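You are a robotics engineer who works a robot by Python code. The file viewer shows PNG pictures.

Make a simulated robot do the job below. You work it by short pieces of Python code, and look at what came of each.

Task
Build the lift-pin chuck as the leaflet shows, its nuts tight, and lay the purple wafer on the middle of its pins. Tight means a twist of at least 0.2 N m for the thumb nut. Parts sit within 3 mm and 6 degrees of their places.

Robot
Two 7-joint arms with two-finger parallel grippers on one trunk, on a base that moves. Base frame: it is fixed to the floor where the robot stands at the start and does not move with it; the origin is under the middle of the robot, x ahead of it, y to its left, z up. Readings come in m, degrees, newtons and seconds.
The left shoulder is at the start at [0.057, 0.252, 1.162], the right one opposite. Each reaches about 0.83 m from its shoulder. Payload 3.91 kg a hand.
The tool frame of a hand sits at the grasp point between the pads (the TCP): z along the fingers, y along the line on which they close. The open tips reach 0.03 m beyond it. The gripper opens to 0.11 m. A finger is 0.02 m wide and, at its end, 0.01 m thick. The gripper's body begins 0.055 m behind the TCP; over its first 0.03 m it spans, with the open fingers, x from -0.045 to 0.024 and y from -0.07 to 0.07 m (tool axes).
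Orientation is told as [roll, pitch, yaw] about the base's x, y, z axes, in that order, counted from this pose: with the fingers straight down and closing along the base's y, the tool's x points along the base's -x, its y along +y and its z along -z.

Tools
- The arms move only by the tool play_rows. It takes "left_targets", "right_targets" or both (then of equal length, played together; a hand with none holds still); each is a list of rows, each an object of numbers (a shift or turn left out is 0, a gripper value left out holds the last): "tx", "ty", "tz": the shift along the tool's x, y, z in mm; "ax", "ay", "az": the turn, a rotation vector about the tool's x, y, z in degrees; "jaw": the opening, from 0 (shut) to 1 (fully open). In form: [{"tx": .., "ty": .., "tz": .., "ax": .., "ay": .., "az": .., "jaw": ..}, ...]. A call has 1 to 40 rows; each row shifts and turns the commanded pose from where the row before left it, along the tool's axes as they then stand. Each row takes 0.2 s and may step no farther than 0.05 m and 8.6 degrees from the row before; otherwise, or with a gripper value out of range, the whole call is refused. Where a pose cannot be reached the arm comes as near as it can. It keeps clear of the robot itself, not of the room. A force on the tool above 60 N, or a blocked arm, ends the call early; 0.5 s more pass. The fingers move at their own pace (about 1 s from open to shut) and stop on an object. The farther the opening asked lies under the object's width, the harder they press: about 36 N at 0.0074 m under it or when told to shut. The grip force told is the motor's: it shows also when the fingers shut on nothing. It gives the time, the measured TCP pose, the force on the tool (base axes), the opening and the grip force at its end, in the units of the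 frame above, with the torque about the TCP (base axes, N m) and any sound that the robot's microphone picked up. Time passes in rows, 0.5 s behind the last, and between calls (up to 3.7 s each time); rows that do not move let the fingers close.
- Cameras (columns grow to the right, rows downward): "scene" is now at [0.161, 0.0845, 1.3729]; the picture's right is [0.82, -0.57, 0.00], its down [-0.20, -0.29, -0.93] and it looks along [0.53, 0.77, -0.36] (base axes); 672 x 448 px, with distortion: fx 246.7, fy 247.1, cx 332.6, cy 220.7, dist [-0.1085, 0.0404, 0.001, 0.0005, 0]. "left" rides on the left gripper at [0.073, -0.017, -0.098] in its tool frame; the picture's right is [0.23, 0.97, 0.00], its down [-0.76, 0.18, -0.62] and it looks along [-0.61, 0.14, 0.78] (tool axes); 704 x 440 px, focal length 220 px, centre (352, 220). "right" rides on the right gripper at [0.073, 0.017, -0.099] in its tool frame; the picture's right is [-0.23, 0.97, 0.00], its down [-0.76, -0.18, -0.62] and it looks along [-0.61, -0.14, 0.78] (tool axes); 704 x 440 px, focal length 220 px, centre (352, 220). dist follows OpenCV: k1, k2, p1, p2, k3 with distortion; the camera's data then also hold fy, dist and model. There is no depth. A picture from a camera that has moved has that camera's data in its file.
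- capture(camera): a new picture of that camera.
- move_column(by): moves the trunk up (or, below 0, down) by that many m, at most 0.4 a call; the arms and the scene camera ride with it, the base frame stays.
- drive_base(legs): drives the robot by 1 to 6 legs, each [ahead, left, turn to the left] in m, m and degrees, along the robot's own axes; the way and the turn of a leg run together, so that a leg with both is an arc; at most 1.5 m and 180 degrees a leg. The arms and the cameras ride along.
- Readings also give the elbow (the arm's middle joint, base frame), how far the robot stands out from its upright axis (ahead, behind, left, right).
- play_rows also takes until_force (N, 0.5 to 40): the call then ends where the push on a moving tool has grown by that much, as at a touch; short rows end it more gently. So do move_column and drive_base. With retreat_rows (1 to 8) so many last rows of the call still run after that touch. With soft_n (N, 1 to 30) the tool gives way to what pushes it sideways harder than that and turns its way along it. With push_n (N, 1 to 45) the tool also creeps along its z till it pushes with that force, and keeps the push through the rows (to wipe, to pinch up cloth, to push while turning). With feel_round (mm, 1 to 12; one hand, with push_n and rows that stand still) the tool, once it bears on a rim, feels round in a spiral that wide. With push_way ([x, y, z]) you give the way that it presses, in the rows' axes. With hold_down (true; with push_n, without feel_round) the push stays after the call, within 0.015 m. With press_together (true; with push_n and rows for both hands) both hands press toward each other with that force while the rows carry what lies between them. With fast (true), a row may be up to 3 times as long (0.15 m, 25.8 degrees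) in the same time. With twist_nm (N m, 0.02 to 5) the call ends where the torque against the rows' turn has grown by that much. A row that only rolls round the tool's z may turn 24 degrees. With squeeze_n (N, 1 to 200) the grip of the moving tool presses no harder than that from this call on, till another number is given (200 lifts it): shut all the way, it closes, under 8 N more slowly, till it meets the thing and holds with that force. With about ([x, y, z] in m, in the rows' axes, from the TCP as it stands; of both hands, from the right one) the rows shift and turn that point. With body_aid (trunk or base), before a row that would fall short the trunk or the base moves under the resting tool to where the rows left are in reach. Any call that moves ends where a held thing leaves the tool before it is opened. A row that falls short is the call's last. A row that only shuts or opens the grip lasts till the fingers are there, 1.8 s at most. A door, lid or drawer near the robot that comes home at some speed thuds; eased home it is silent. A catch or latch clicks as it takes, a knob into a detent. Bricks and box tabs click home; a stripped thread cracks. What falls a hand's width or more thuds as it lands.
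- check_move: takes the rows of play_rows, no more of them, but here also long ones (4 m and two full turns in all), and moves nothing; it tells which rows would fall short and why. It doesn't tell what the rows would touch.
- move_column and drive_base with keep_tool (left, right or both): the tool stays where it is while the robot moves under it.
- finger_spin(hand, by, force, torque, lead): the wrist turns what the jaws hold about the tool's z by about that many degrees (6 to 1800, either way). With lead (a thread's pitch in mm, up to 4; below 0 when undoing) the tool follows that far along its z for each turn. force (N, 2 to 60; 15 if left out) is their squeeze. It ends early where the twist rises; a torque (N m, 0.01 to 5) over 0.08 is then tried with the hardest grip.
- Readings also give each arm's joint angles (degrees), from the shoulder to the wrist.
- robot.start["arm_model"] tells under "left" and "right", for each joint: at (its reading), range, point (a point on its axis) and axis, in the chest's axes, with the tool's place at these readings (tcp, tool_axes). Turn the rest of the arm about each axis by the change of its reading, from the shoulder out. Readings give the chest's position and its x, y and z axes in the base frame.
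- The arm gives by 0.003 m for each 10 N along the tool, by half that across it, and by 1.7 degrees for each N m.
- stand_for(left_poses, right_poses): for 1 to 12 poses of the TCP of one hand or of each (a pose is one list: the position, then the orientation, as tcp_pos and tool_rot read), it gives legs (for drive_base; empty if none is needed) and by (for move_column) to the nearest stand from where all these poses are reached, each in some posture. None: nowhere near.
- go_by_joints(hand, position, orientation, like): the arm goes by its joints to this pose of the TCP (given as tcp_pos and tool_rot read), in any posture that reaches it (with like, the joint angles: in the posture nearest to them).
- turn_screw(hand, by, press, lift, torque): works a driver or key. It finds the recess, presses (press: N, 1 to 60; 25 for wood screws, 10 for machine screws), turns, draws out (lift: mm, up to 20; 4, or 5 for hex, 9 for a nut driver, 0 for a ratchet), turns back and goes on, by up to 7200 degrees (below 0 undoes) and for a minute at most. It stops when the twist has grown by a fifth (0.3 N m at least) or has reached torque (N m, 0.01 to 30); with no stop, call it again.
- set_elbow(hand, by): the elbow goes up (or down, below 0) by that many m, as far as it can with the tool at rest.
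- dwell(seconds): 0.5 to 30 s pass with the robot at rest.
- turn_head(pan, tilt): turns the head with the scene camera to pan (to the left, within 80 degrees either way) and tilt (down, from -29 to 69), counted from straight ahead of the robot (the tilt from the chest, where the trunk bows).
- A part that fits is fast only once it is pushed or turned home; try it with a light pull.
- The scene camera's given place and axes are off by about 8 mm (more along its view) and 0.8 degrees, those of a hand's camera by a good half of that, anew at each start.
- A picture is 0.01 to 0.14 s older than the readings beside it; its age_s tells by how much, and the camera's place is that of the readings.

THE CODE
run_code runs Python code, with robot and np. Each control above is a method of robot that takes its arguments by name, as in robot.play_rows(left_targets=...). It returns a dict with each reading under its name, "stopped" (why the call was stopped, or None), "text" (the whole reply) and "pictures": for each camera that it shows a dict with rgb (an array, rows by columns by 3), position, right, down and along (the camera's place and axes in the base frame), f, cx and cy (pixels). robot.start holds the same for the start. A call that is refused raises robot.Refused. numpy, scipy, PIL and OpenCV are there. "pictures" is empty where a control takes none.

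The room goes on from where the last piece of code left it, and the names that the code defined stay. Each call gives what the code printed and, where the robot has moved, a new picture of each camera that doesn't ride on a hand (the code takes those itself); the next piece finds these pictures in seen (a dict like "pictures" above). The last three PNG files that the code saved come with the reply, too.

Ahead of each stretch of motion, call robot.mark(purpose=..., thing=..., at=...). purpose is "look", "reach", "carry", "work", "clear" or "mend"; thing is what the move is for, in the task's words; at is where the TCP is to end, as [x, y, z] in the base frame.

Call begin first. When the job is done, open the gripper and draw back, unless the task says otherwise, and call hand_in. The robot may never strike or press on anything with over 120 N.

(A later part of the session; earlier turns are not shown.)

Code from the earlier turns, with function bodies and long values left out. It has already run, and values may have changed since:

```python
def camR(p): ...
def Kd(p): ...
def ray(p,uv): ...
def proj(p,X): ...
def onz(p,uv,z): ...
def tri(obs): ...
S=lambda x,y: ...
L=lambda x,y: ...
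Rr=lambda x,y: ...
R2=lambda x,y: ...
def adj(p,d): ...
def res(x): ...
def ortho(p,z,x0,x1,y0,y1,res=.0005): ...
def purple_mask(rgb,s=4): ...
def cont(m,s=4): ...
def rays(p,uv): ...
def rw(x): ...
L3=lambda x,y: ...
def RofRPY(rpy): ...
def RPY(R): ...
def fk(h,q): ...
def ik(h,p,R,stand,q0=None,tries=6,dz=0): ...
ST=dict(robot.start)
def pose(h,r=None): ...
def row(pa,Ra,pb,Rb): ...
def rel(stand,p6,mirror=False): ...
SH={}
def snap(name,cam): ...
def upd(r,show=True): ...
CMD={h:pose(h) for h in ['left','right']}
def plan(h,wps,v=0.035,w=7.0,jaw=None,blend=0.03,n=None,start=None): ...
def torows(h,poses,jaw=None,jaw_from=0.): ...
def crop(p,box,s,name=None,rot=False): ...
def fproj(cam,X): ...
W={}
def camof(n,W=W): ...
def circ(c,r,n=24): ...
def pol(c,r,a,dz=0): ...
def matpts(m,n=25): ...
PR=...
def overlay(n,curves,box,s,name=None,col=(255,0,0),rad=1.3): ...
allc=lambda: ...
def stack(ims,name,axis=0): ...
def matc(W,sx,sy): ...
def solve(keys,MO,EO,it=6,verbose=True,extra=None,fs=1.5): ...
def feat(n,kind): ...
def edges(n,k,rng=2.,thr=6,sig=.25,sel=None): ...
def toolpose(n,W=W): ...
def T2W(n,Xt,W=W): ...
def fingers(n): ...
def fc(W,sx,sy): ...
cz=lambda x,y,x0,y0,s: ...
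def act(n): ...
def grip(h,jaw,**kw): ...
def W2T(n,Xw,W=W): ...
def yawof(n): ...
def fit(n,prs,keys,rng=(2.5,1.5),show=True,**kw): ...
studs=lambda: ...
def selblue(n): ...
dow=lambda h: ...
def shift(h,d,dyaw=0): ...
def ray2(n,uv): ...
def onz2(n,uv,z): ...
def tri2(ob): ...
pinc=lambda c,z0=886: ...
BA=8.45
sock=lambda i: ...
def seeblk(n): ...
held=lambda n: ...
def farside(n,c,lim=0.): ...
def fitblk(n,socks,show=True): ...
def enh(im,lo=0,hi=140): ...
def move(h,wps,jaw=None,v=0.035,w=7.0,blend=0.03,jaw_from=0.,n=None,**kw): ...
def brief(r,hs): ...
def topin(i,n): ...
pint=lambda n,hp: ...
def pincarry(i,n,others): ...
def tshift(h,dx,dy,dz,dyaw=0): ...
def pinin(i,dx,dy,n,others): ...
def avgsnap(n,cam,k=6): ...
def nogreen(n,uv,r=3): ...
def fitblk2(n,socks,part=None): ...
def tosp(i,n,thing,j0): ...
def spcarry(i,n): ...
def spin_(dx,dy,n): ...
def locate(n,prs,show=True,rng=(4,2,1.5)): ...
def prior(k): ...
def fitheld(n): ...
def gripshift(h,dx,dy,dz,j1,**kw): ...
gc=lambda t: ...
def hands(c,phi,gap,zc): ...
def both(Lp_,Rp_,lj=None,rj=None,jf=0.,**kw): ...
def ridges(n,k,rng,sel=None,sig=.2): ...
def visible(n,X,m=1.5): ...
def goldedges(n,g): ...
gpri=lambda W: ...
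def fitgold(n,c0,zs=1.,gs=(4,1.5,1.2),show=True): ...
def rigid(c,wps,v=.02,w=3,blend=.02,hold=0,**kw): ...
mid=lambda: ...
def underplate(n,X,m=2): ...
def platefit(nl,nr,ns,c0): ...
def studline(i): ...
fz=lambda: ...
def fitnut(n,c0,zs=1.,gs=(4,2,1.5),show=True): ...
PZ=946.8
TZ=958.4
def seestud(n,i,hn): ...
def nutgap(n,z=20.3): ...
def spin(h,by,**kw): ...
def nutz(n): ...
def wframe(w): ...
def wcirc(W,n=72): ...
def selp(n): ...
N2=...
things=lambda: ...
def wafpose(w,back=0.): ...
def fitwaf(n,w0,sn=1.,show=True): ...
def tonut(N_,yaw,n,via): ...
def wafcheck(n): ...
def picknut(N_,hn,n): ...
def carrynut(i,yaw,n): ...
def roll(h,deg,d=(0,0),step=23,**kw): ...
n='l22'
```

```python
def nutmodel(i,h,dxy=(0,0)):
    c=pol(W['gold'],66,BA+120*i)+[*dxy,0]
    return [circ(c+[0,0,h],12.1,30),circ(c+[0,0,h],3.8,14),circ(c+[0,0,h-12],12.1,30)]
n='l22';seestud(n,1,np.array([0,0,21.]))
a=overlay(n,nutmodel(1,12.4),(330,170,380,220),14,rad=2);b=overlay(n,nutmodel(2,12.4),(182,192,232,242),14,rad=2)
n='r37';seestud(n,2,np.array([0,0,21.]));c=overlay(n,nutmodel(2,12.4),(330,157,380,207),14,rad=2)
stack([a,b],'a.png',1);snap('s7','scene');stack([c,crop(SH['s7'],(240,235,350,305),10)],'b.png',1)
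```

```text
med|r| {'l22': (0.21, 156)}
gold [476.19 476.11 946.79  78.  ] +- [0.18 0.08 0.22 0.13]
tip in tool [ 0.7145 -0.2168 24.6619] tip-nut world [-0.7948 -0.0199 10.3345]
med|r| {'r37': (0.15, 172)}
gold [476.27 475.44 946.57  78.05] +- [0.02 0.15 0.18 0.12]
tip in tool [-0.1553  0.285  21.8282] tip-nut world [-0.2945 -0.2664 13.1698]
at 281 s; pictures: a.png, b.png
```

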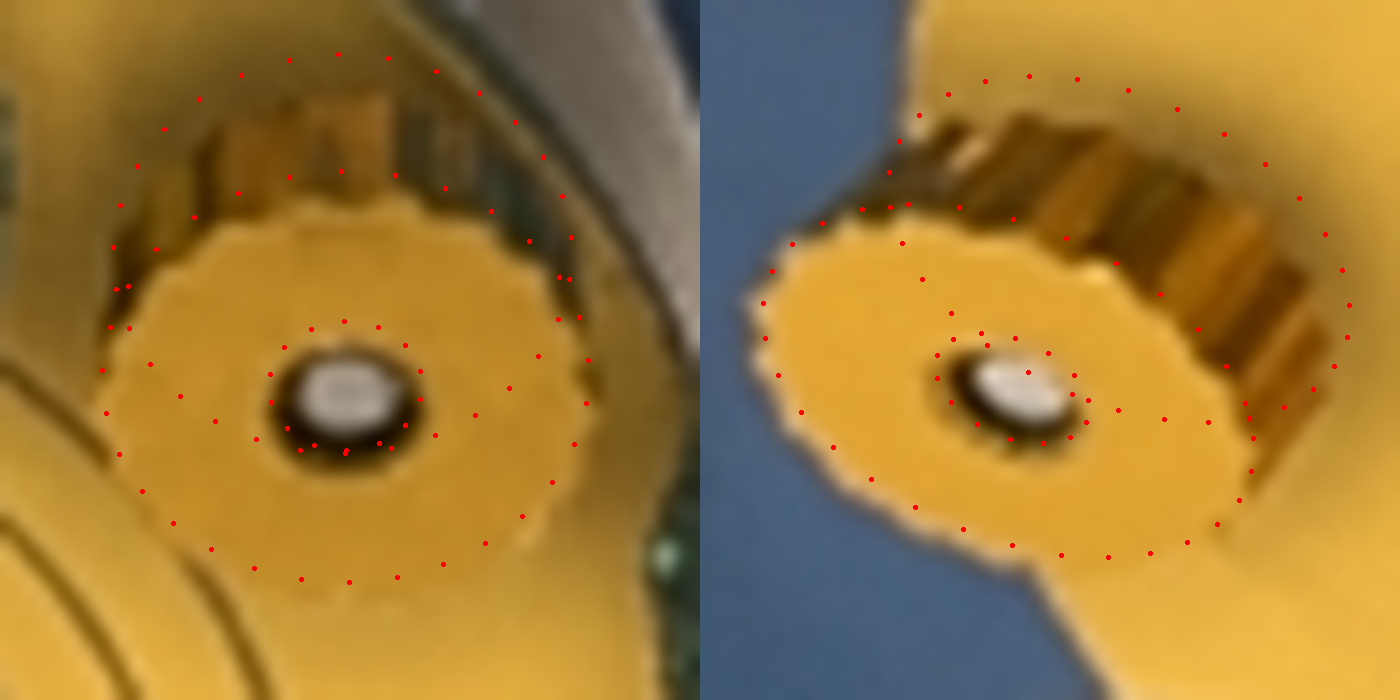

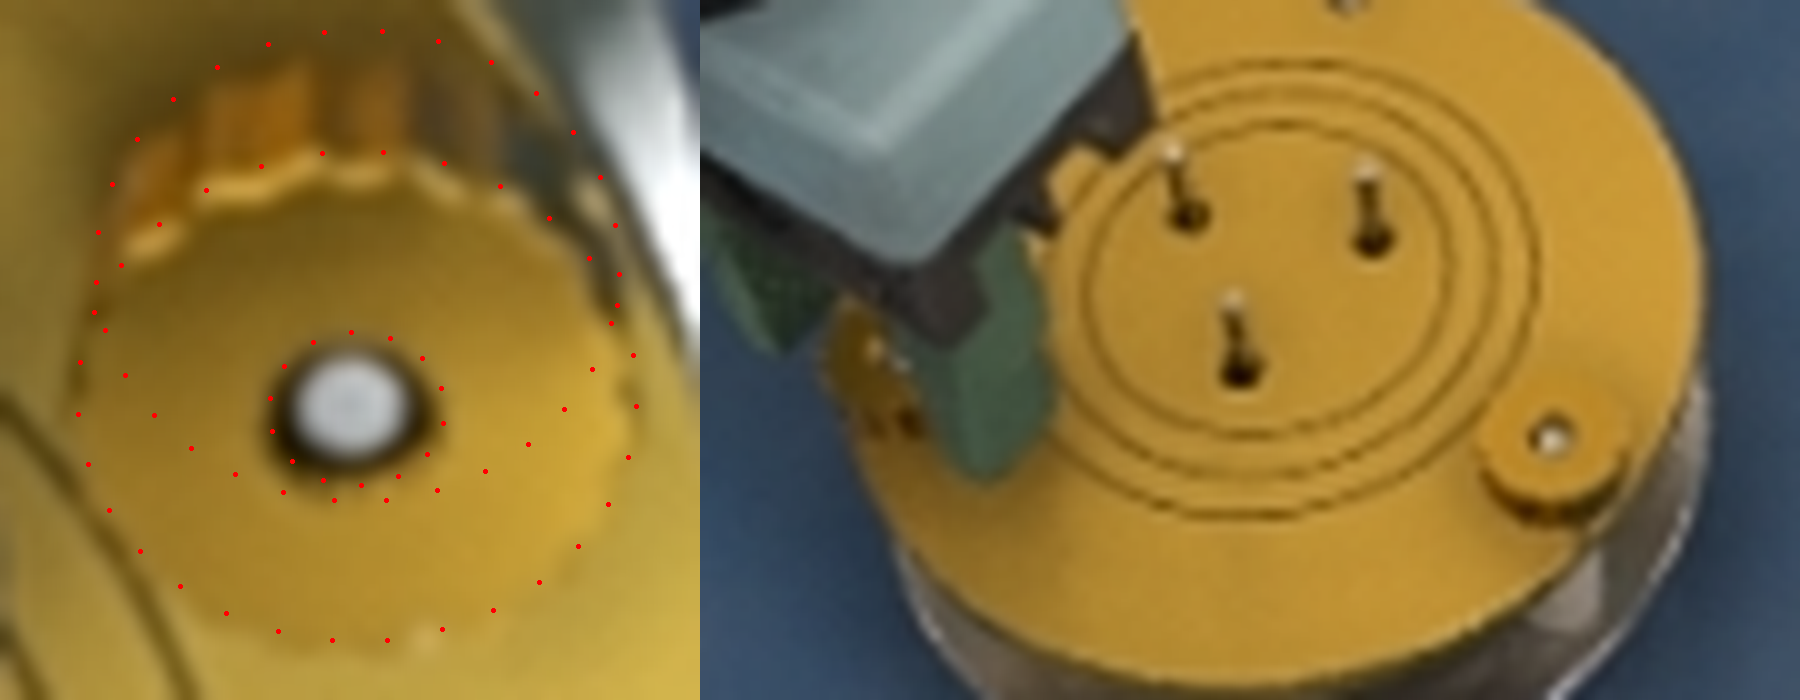

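```python
CMD['left']=pose('left')
t=np.r_[N2[:2],948]/1000
ps=plan('left',[shift('left',[0,0,60]),(t+[0,0,.085],[0,0,27]),(t,None)],.035,7.5,blend=.03)
print(robot.check_move(left_targets=torows('left',ps+[(t-[0,0,.028],ps[-1][1])]))['text'])
```

```text
every row is in reach
at 281 s; pictures: scene
```

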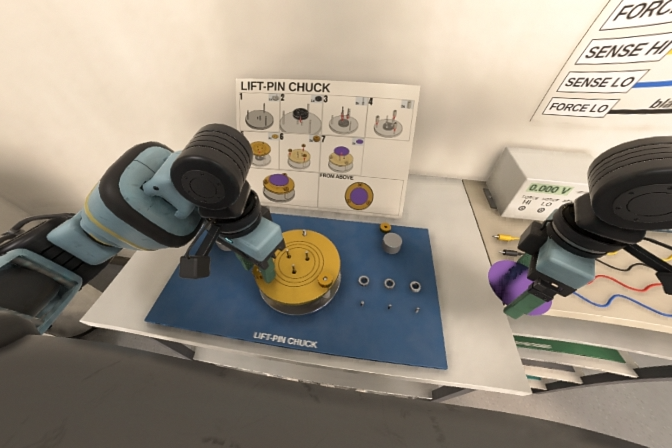

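```python
hn=tonut(N2,27,'l23',[shift('left',[0,0,65])]);print(ST['left_elbow'])
overlay('l23',[PR['no'][0](W),PR['ni'][0](W),PR['mat'][0](W),PR['base'][0](W)],(0,0,704,290),2,'a.png')
```

```text
left t 283.7 pos [0.6477, 0.3334, 0.948] [0.2, 0.0, 27.0] cmd [0.6476 0.333  0.948 ] [ 0.  0. 27.] F [-0.9, 0.2, 0.0] M [0.01, -0.02, 0.01] w 0.0393 g 0.0 q [109, -4, -85, 57, 83, -92, 80]
l23 tool by camera [649.59 334.   947.66] [ 0.3   0.02 27.08] minus cmd [ 2.    1.03 -0.34] [0.3  0.02 0.08]
med|r| {'l23': (0.39, 58)}
v_l23 [-0.37 -0.07 -1.11 -0.08  0.04  0.02] +- [0.22 0.2  0.11 0.04 0.05 0.03]
[('mat', 24), ('baseo', 34)]
med|r| {'l23': (0.27, 58)}
n [647.92 332.68 900.  ] +- [0.07 0.07 0.1 ]
nr [12.39  3.58] +- [0.12 0.16]
nut in tool [ 1.5145 -0.6555 46.4414]
[0.4416, 0.558, 1.1323]
at 284 s; pictures: scene, a.png
```

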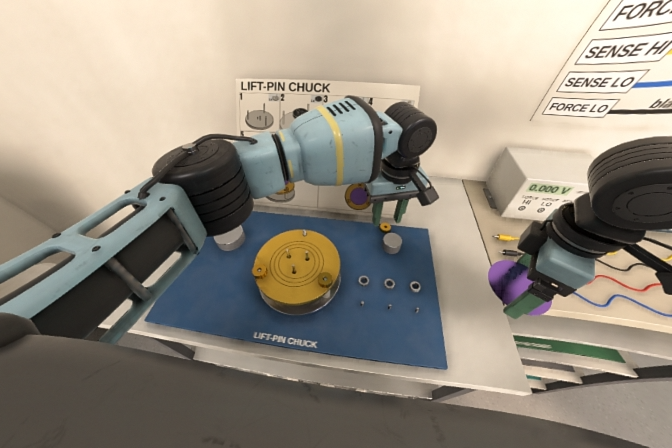

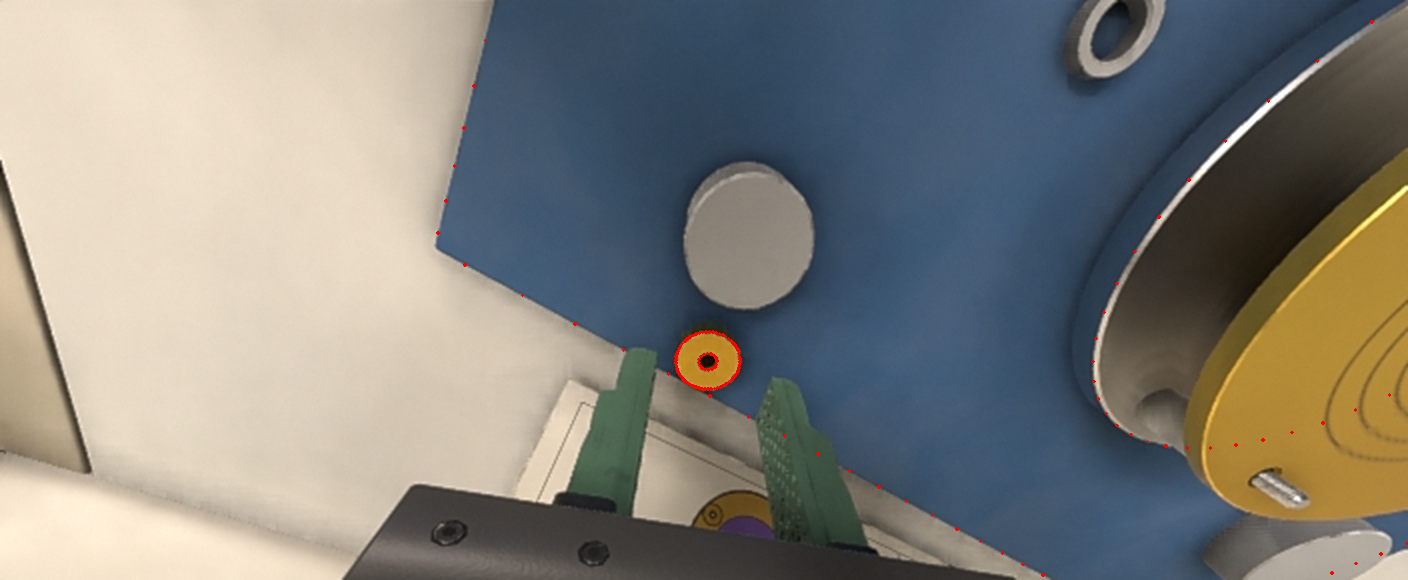

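```python
ev=np.array([np.cos(np.radians(8.26)),np.sin(np.radians(8.26)),0])
br=onz2('l23',Rr(570,380),884);tr,er=tri2([('s2',Rr(883,176)),('s0',Rr(991,438))]);print(br,tr,er,br@ev,tr@ev)
room=np.interp(976,[br[2],tr[2]],[br@ev,tr@ev])-753;print('room',room)
assert room>8
picknut(N2,hn,'l24')
assert .022<ST['left_gripper_width']<.025
NI=0;hn,d=carrynut(0,40,'l25')
```

```text
[700.2931 298.2518 884.    ] [ 856.0337  320.38   1143.175 ] [ 0.1 -0.7 -0.2  1. ] 735.8769795224495 893.1809933768448
room 38.715573687953906
left t 284.7 pos [0.6482, 0.3314, 0.9223] [-0.4, 0.1, 27.1] cmd [0.6465 0.3319 0.9226] [ 0.  0. 27.] F [-0.6, -0.4, -0.3] M [0.0, -0.03, 0.01] w 0.0355 g 0.0 q [107, -4, -86, 57, 81, -89, 80]
nut in tool [ 0.2142  0.8807 21.2396]
left t 285.9 pos [0.6461, 0.3337, 0.9225] [-0.4, 0.1, 27.1] cmd [0.6458 0.3327 0.9223] [ 0.  0. 27.] F [0.0, -1.0, -0.4] M [0.01, -0.02, -0.01] w 0.0237 g 17.4 q [107, -4, -86, 58, 81, -90, 80]
left t 288.7 pos [0.5443, 0.4851, 1.0178] [-0.2, 0.1, 39.9] cmd [0.5422 0.4855 1.017 ] [ 0.  0. 40.] F [-0.3, -0.7, 0.4] M [-0.03, -0.01, -0.03] w 0.0237 g 17.5 q [113, 30, -80, 103, 91, -99, 105]
l25 tool by camera [ 543.8   485.89 1016.69] [-0.15  0.05 40.  ] minus cmd [ 1.62  0.4  -0.31] [-0.15  0.05 -0.  ]
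[ 0.5271  0.051  21.0037]
med|r| {'l25': (0.18, 296)}
gold [474.92 475.97 948.51  77.79] +- [0.03 0.06 0.2  0.1 ]
tip in tool [ 2.8531  2.2819 56.5785] tip-nut world [ -3.1938   0.1595 -21.5785]
at 289 s; pictures: scene, a.png
```

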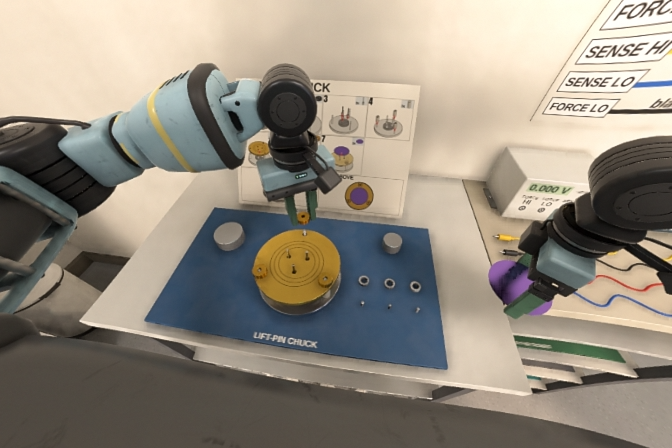

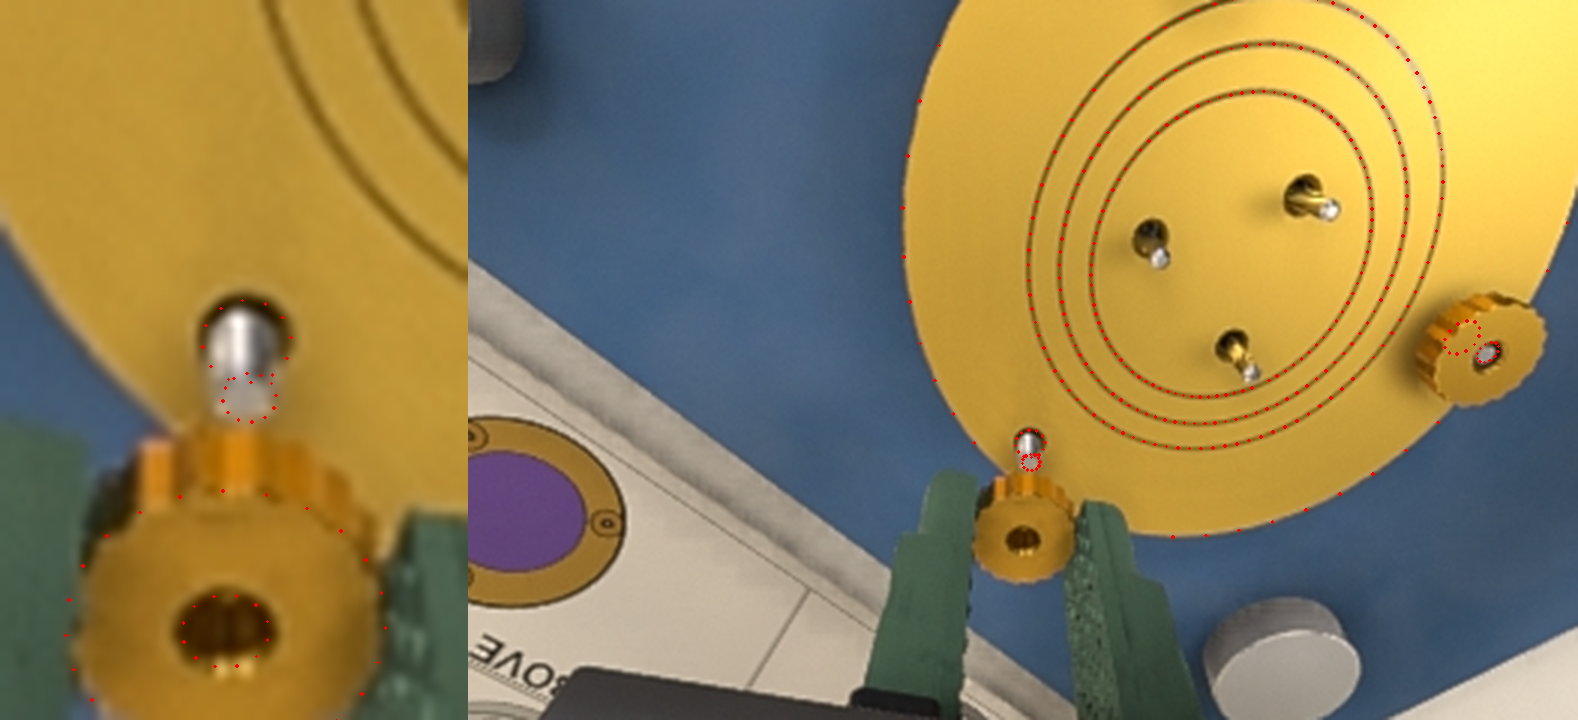

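```python
robot.mark(purpose='carry',thing='thumb nut',at=list(tshift('left',2.3,1.85,30)[0]))
move('left',[tshift('left',2.3,1.85,11),tshift('left',2.3,1.85,19)],v=.008,blend=.003)
n='l26';snap(n,'left');seestud(n,0,hn);tp=W2T(n,pol(W['gold'],66,BA,TZ-PZ));dx,dy=tp[0]-.6,tp[1]-.3;print(dx,dy)
if max(abs(dx),abs(dy))<2:
    move('left',[tshift('left',dx,dy,1.2),tshift('left',dx,dy,12)],v=.004,blend=.0005,until_force=4)
    n='l27';snap(n,'left');d=nutgap(n,21)
```

```text
left t 289.7 pos [0.5395, 0.4855, 0.9971] [-0.2, 0.1, 39.9] cmd [0.5392 0.4854 0.998 ] [ 0.  0. 40.] F [-1.2, -0.6, 0.0] M [0.02, -0.01, -0.01] w 0.0237 g 17.3 q [111, 30, -81, 104, 89, -98, 105]
med|r| {'l26': (0.19, 292)}
gold [476.12 475.56 948.41  77.83] +- [0.03 0.05 0.17 0.11]
tip in tool [ 0.5269 -0.1155 37.5796] tip-nut world [ 0.1105 -0.1346 -2.5754]
-0.07312043598764417 -0.415532733973889
left t 291.0 pos [0.541, 0.4852, 0.985] [-0.2, 0.1, 39.9] cmd [0.5396 0.4852 0.986 ] [ 0.  0. 40.] F [0.5, -0.1, -0.2] M [-0.02, 0.0, 0.03] w 0.0236 g 17.5 q [110, 30, -81, 104, 88, -97, 105]
med|r| {'l27': (0.23, 289)}
gold [476.21 475.9  948.03  77.82] +- [0.03 0.05 0.16 0.1 ]
tip in tool [ 0.6839  0.3857 26.304 ] tip-nut world [-0.5947  0.3057  8.6967]
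nut in tool [ 0.4208 -0.2076 21.0022] nut top over plate 16.903291305040398
at 291 s; pictures: scene, a.png
```

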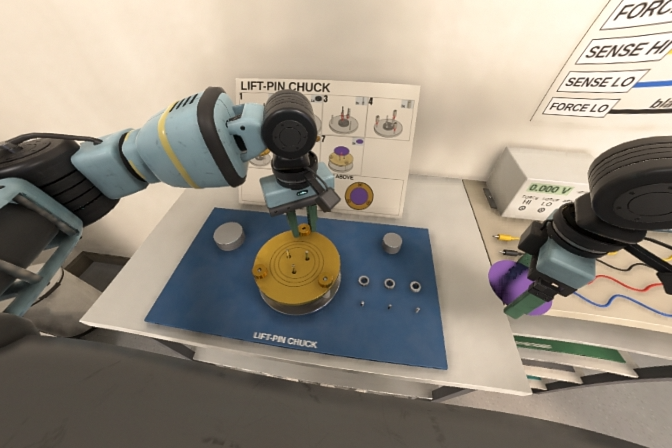

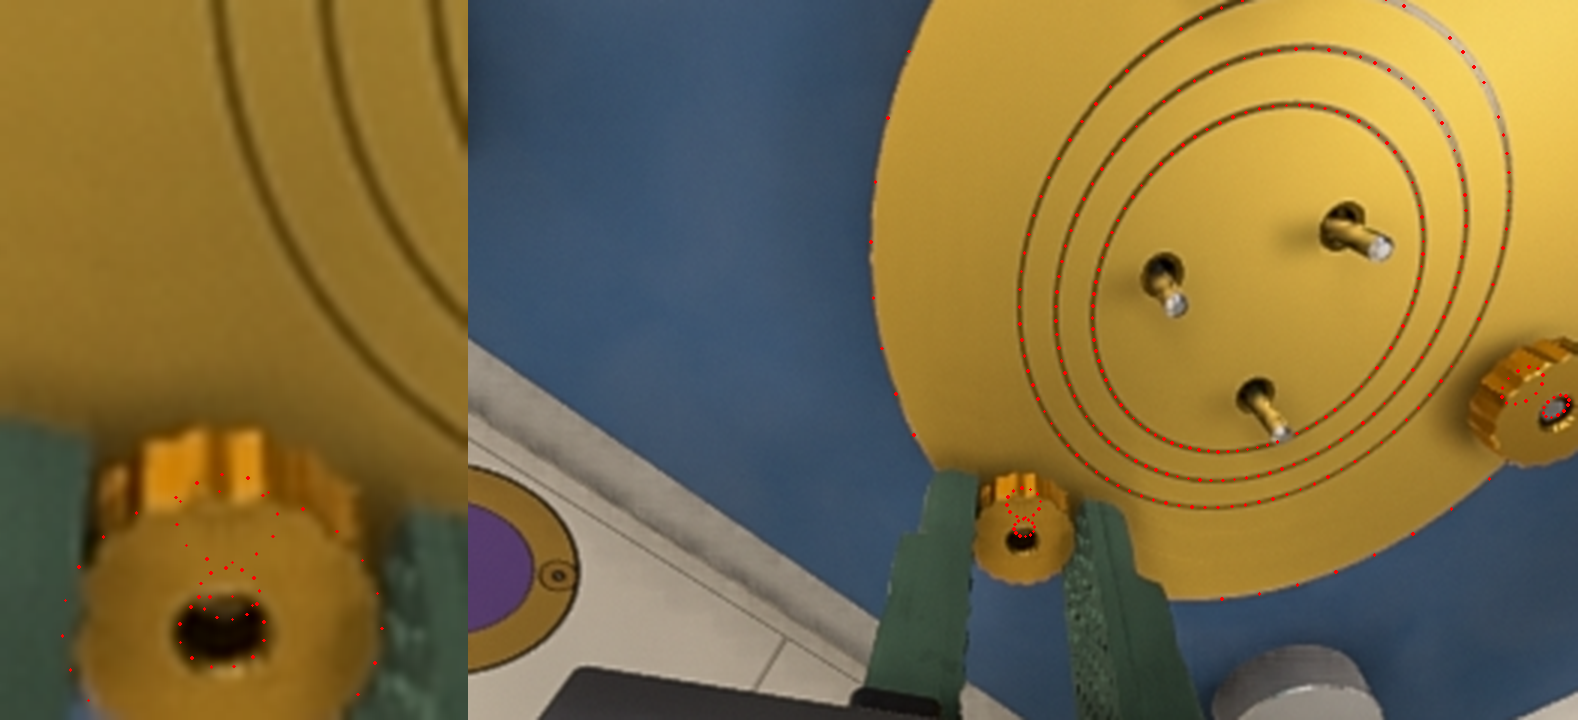

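```python
robot.mark(purpose='work',thing='thumb nut',at=[.541,.485,.981])
roll('left',160,(0,0),push_n=3,twist_nm=.15);print(ST['left_elbow'])
n='l28';snap(n,'left');d=nutgap(n,21);wafcheck('r45')
```

```text
left t 293.6 pos [0.5395, 0.4857, 0.9858] [0.2, -0.2, -128.1] cmd [0.5396 0.4852 0.9858] [   0.     0.  -128.1] F [0.6, -0.1, 2.4] M [0.03, 0.02, -0.05] w 0.0234 g 20.5 q [108, 30, -79, 104, 87, -98, -63]
[0.384, 0.7441, 1.1307]
med|r| {'l28': (0.22, 137)}
gold [475.6  474.09 947.19  78.03] +- [0.19 0.14 0.27 0.14]
tip in tool [ 0.3924 -0.465  25.8897] tip-nut world [-0.0801  0.4621  9.1073]
nut in tool [ 0.0938 -0.152  20.9988] nut top over plate 16.49254555558366
wafer in tool [-0.7582 -0.9898 24.4665] normal [ 0.0218 -0.0409 -0.9989]
at 294 s; pictures: scene, a.png
```

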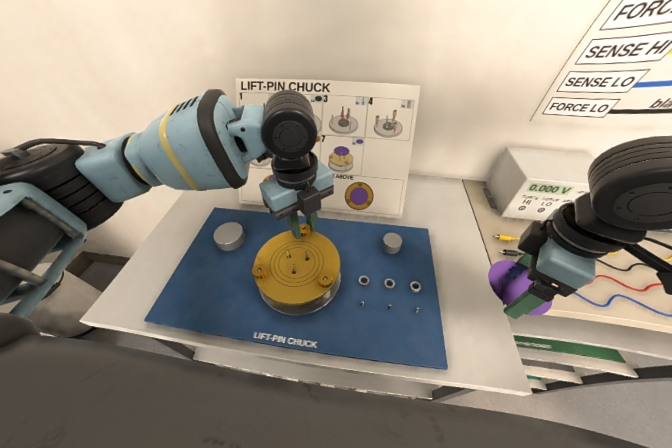

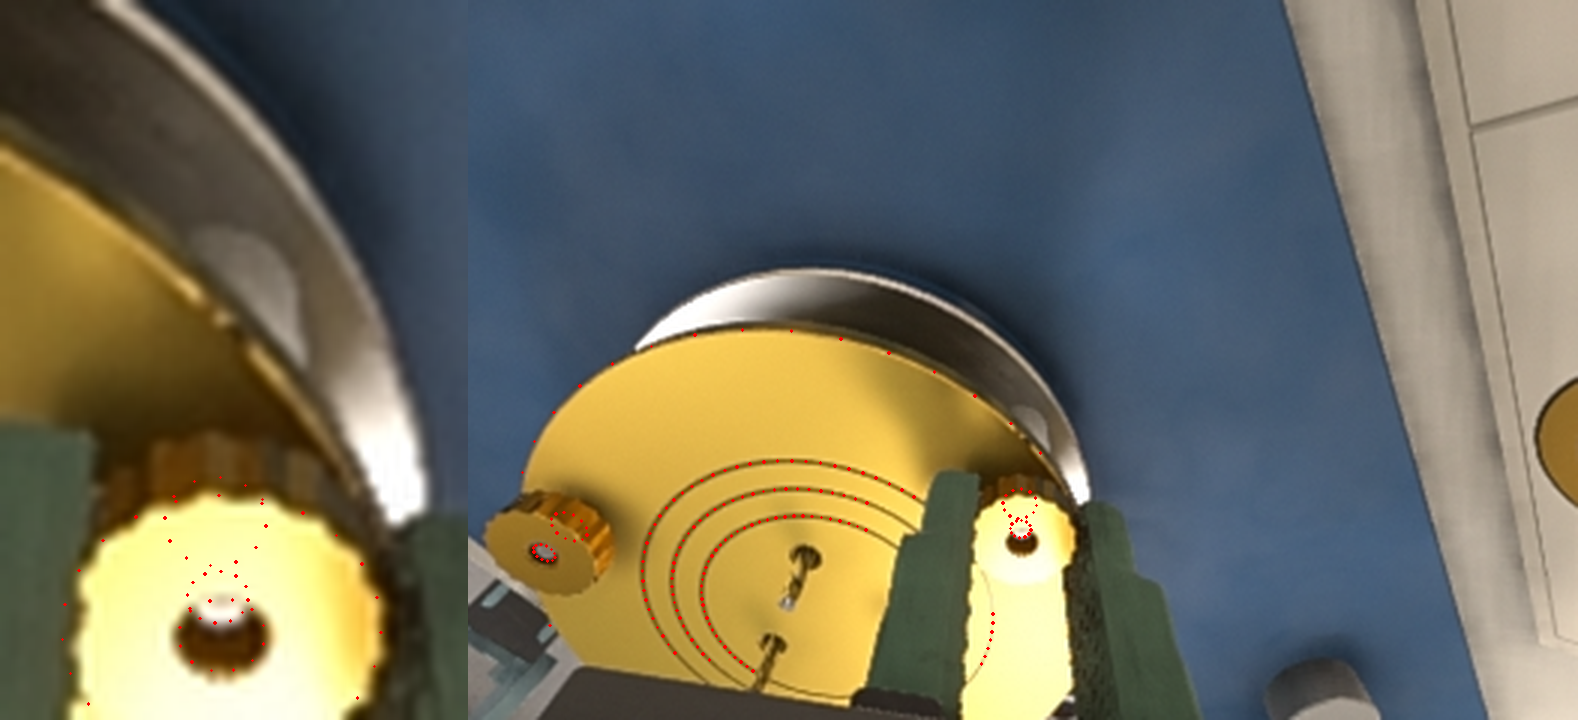

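```python
A=SH['r41']['rgb'].astype(float);B=SH['r45']['rgb'].astype(float);B*=A.mean()/B.mean()
D=np.clip(128+3*(A-B),0,255).astype(np.uint8)
W['waf']=np.r_[T2W('r45',[-0.15,-.3,23.3]),0,0,50.1]
stack([crop(D,(260,80,450,255),4),overlay('r45',[T2W('r45',circ([-0.15,-.3,23.3],50.1,60))],(260,80,450,255),4)],'a.png',1)
stack([crop(SH['l22'],(182,192,232,242),12),crop(SH['l28'],(172,177,222,227),12)],'b.png',1)
```

```text
at 294 s; pictures: a.png, b.png
```

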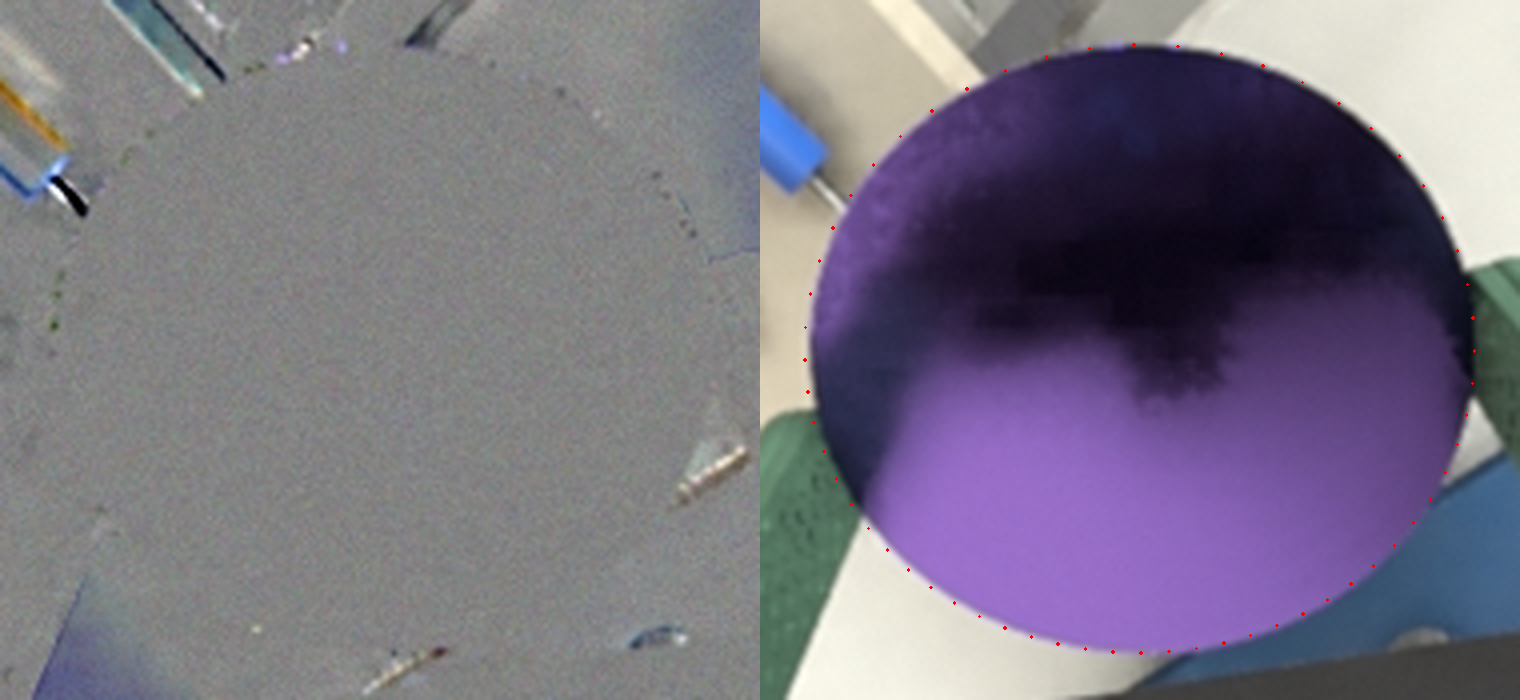

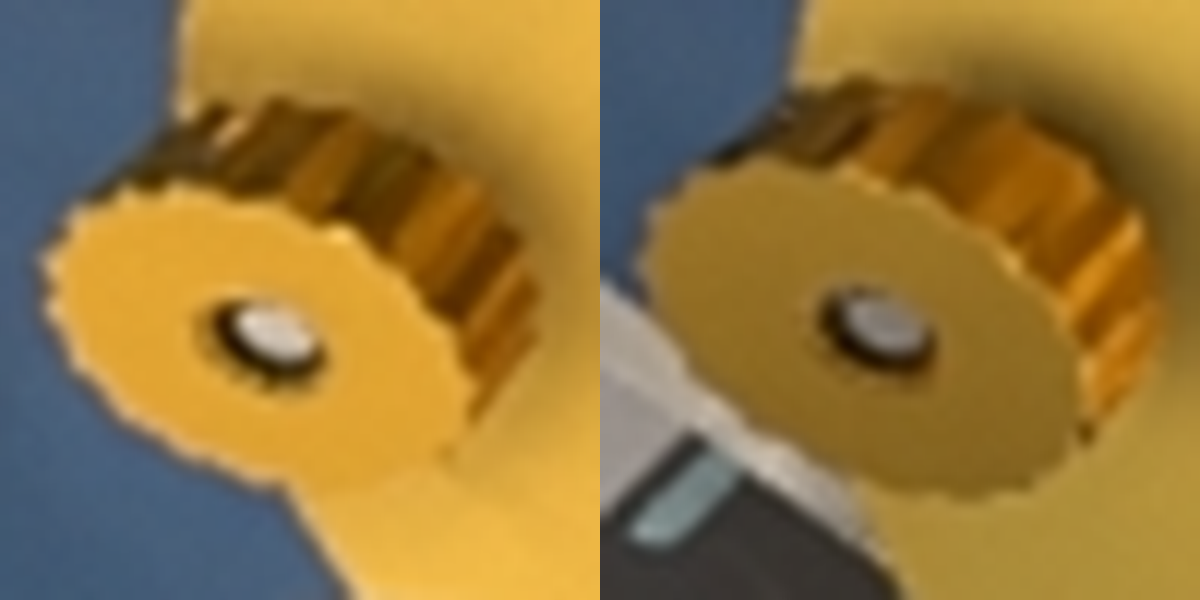

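```python
spin('left',1800,force=15,torque=.3,lead=1.0)
n='l29';snap(n,'left');nutz(n);print(ST['right_gripper_width'],ST['right_grip_force'],ST['right_tcp_pos'],ST['left_elbow'])
stack([overlay(n,nutmodel(0,13.6),(330,170,380,220),12,rad=2),crop(SH['l22'],(330,170,380,220),12)],'b.png',1)
```

```text
left t 350.9 pos [0.5415, 0.4857, 0.9826] [0.1, -0.2, -155.9] cmd [0.5415 0.4857 0.9826] [   0.     0.  -155.9] F [0.7, -0.3, -0.5] M [0.04, -0.01, 0.02] w 0.037 g 0.0 q [96, 27, -64, 104, 77, -110, -93]
!! ['fingers rolled: 1281.0', 'strokes: 10', 'stopped: the twist at the wrist rose to the torque asked for']
med|r| {'l29': (0.28, 94)}
gold [475.43 475.74 947.53  78.05] +- [0.22 0.1  0.25 0.15]
tip in tool [-0.3841 -0.2478 22.2283] tip-nut world [-0.4382  0.0984 12.772 ]
nut top over plate 13.114475606950691 in tool [-0.3321 -0.049  20.714 ] [12.      3.6529]
0.0995 5.0 [0.5189, 0.1002, 0.9899] [0.3853, 0.7312, 1.072]
at 351 s; pictures: scene, a.png, b.png
```

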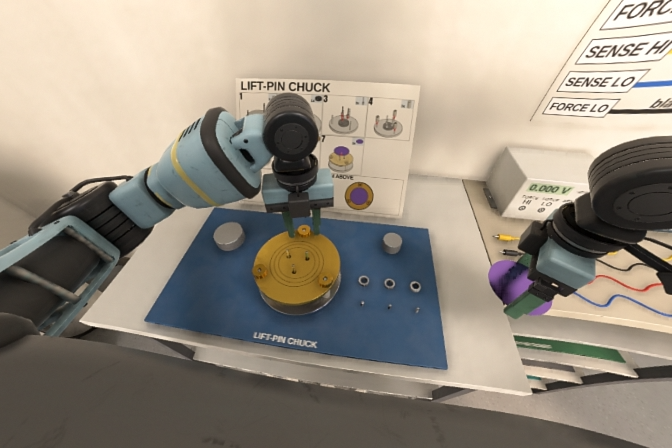

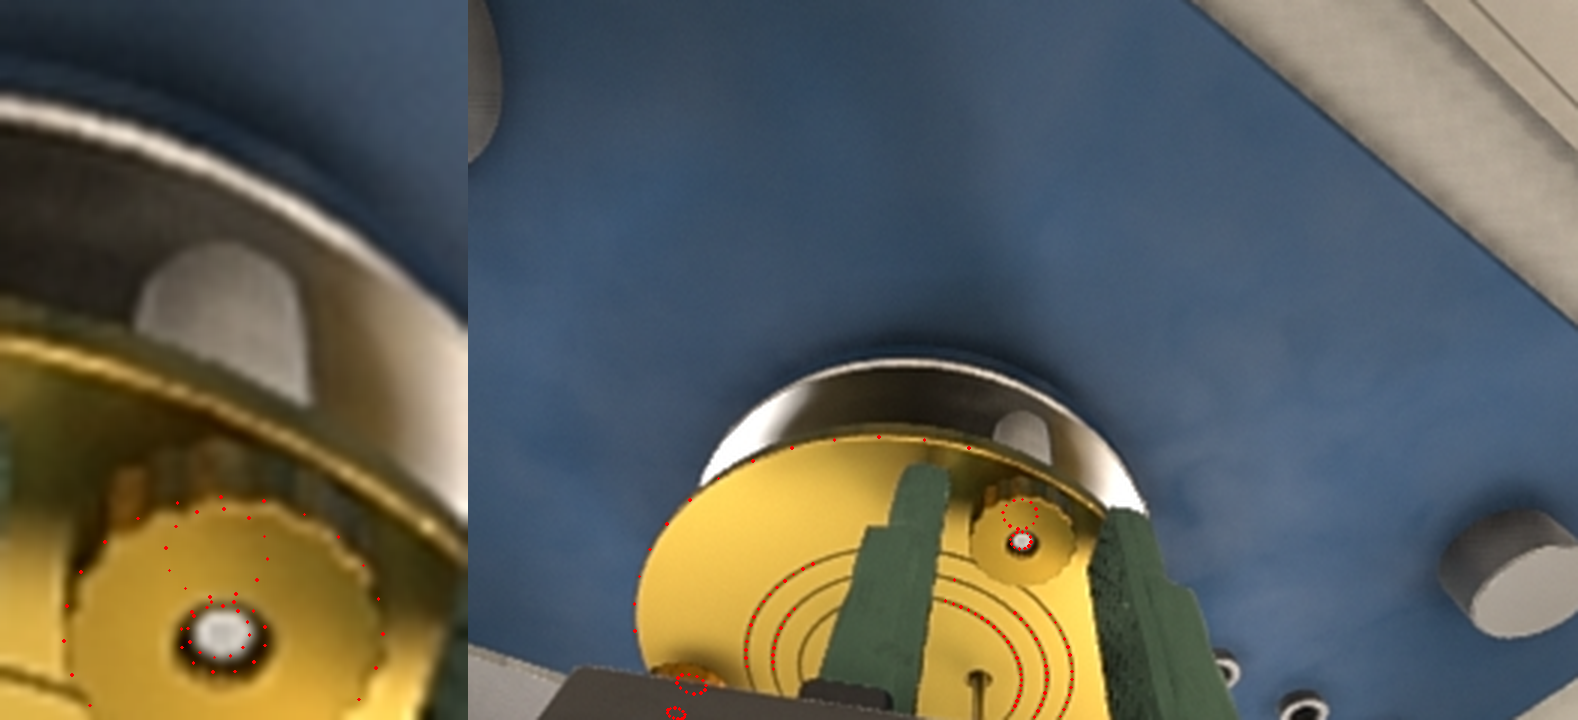

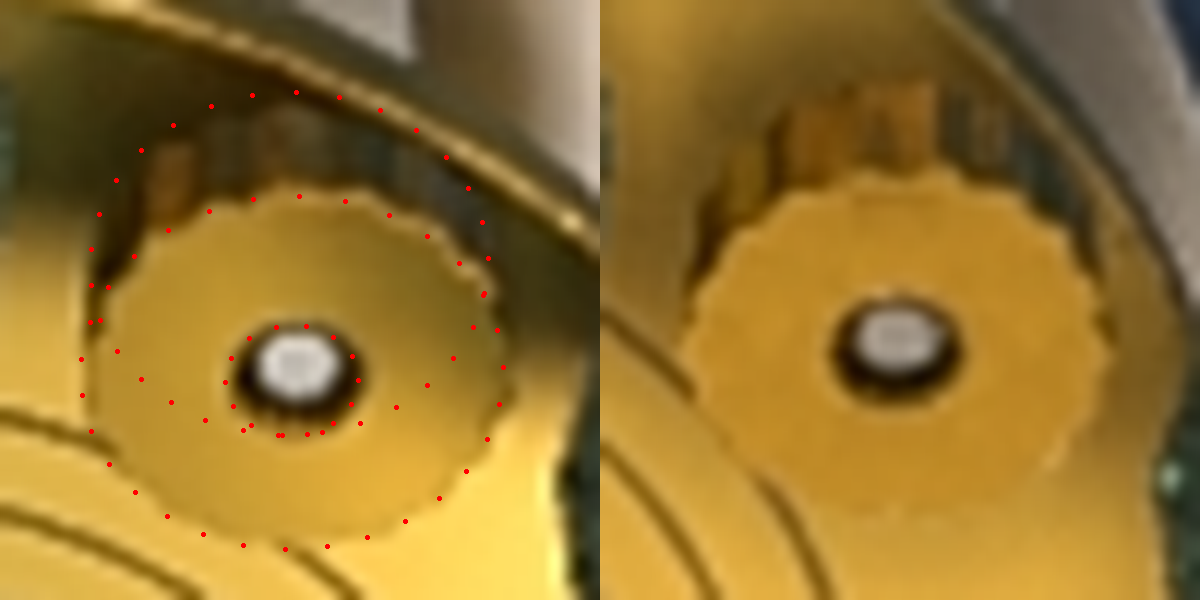

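```python
GC=np.array([476.1,475.9,947.2]);cc=lambda x,y:cz(x-468,y,170,20,3)
import io,contextlib
for n,i in[('l25',0),('l21',1),('l18',1),('r34',2)]:
    with contextlib.redirect_stdout(io.StringIO()): seestud(n,i,np.array([0,0,21.]))
    W['v_'+n]=np.r_[GC-W['gold'][:3],0,0,0]
tipsuv={'l25':[(1160,258),(1329,208),(1251,370)],'l21':[(1064,266),(1254,115),(1233,346)],'l18':[(809,357),(679,395),(801,485)],'r34':[(772,361),(666,439),(807,498)]}
PTIP=[]
for k in range(3):
    g=pol(GC,20,BA+60+120*k,20);ob=[(n,min((cc(*u) for u in us),key=lambda q:np.linalg.norm(q-fproj(camof(n),g)[0]))) for n,us in tipsuv.items()]
    x,e=tri2(ob);PTIP.append(x);print(x,e)
PC=np.mean(PTIP,0);print('pins middle',PC)
CMD['left']=pose('left')
robot.mark(purpose='clear',thing='thumb nut',at=[.52,.71,1.05])
move('left',[shift('left',[0,0,62]),([.52,.71,1.05],[0,0,-156])],v=.035,blend=.03)
t=np.array([PC[0]+.7,PC[1]+.5,PC[2]+24.3+14])/1000
robot.mark(purpose='carry',thing='purple wafer',at=list(t-[0,0,.013]))
move('right',[([.505,.22,1.035],None),([t[0],t[1],1.035],None),(t,None)],v=.026,blend=.025)
snap('r46','right');act('r46');snap('l30','left');snap('s8','scene')
stack([crop(SH['r46'],(200,40,520,280),3),crop(SH['l30'],(384,60,704,300),3)],'a.png',1)
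```

```text
[484.1363 494.5604 965.8128] [-0.1  1.   0.4 -0.3  0.4 -0.2  0.4  0.2]
[457.3895 472.5317 965.8701] [-0.2  0.6  0.3 -0.3  0.4 -0.2  0.4  0.5]
[489.7642 460.116  965.9076] [-0.1  0.4  0.1 -0.2  0.3  0.   0.4  0.3]
pins middle [477.0967 475.736  965.8635]
left t 353.4 pos [0.5218, 0.7078, 1.0509] [0.1, -0.3, -155.9] cmd [0.52 0.71 1.05] [   0.    0. -156.] F [-0.5, 0.6, -0.2] M [0.02, 0.02, 0.03] w 0.037 g 0.1 q [114, 59, -76, 103, 94, -104, -120]
right t 357.4 pos [0.4769, 0.476, 1.0049] [0.2, 0.1, 68.7] cmd [0.4778 0.4762 1.0042] [ 0.   0.  68.4] F [-0.1, 0.1, -0.2] M [-0.01, 0.01, 0.0] w 0.0995 g 4.3 q [115, -4, -85, 86, 91, -95, 30]
r46 tool by camera [ 476.99  476.68 1003.15] [ 0.21  0.07 68.59] minus cmd [-0.81  0.44 -1.01] [0.21 0.07 0.19]
at 357 s; pictures: scene, a.png
```

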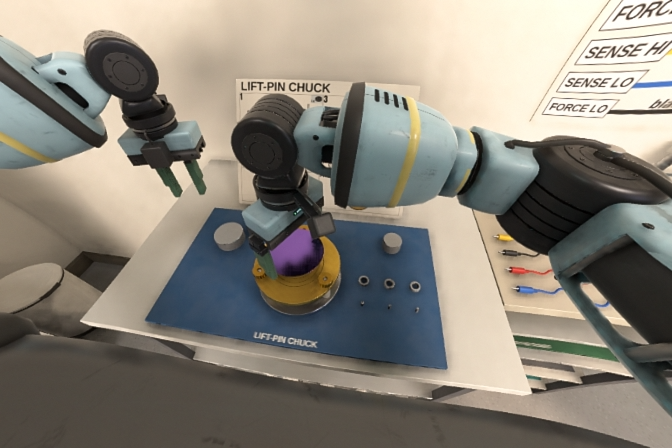

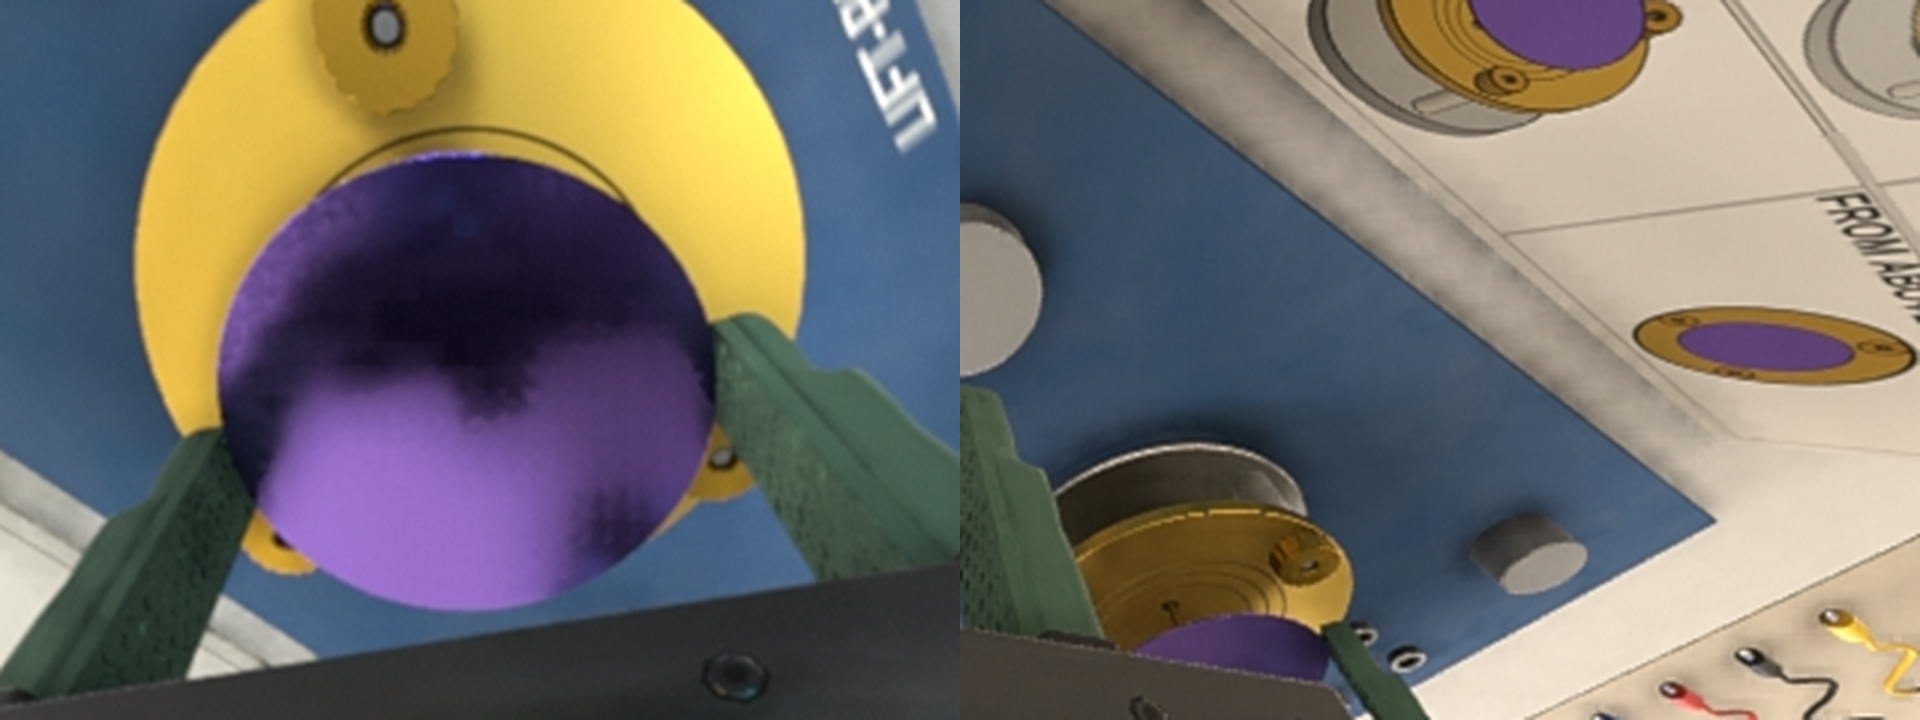

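```python
_feat=feat
def feat(n,kind):
    if kind=='notyellow':
        im=SH[n]['rgb'].astype(float);return im[...,2]-im[...,1]
    return _feat(n,kind)
PR['waf2']=(wcirc,'notyellow')
def wafplate(n,w0,held=True):
    W['waf']=np.array(w0,float);W['gold']=np.r_[GC,78.05]
    hand=SH[n]['cam']!='scene';vis=lambda X:(not hand) or visible(n,X)
    def offw(X,uv):
        o=camof(n)[0];q=o+(X-o)*(W['waf'][2]-o[2])/(X[2]-o[2]);return vis(X) and np.linalg.norm(q[:2]-W['waf'][:2])>53
    for g in(4,2,1.5):
        E=edges(n,'waf2',g,sel=lambda X,uv:vis(X))+edges(n,'gold',g,sel=offw)+(ridges(n,'ring2',g,offw) if g<3 else [])
        solve(['waf','gold'],[],E,it=4,verbose=g<2,extra=lambda W:np.r_[W['waf'][3:5]/(3 if held else 1),(W['waf'][5]-50)/.1,(W['gold'][3]-78.05)/.1])
    print('wafer - plate',W['waf'][:3]-W['gold'][:3]);return W['waf'][:3]-W['gold'][:3]
d=wafplate('r46',np.r_[T2W('r46',[0,0,23.5]),0,0,50]);print(W2T('r46',W['waf'][:3]))
```

```text
med|r| {'r46': (0.44, 86)}
waf [477.09 476.65 979.86   0.8   -1.97  50.  ] +- [0.1  0.15 0.38 0.26 0.32 0.1 ]
gold [475.38 476.04 945.68  78.03] +- [0.05 0.07 0.32 0.09]
wafer - plate [ 1.7075  0.6127 34.1848]
[-0.042  -0.1849 23.2856]
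at 357 s; pictures: none, as the robot has not moved
```

```python
ps=[shift('right',[-1.3*a,-.6*a,-z]) for a,z in[(.4,3),(.8,7),(1,10),(1,12),(1,13),(1,13.8),(1,14.5),(1,15.1),(1,15.7)]]
r=upd(robot.play_rows(right_targets=torows('right',ps),until_force=1.5),False)
CMD['right']=(np.r_[ps[-1][0][:2],r['right_tcp_pos'][2]] if r['stopped'] else ps[-1][0],ps[-1][1]);brief(r,['right'])
snap('r47','right');d=wafplate('r47',np.r_[T2W('r47',[0,0,23.3]),0,0,50]);print(W2T('r47',W['waf'][:3]))
snap('l31','left')
stack([overlay('r47',[wcirc(W),PR['gold'][0](W)],(200,40,520,280),3),crop(SH['l31'],(410,200,530,296),7)],'a.png',1)
```

```text
right t 359.1 pos [0.4755, 0.4759, 0.9926] [0.1, 0.1, 68.6] cmd [0.4765 0.4756 0.9926] [ 0.   0.  68.4] F [0.1, 0.7, 0.4] M [0.03, 0.0, -0.01] w 0.0995 g 4.9 q [114, -4, -86, 87, 90, -94, 31]
!! ["stopped in row 6 (right hand): the force on the tool changed by as much as was asked; the commanded pose now lies on the row's line, as far along as the tool got"]
med|r| {'r47': (0.61, 87)}
waf [475.84 475.22 966.69   0.05  -0.94  50.  ] +- [0.12 0.15 0.41 0.29 0.33 0.1 ]
gold [475.69 475.37 945.07  78.05] +- [0.06 0.09 0.29 0.1 ]
wafer - plate [ 0.1467 -0.1486 21.6197]
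[-0.0118 -0.1156 23.7834]
at 359 s; pictures: scene, a.png
```

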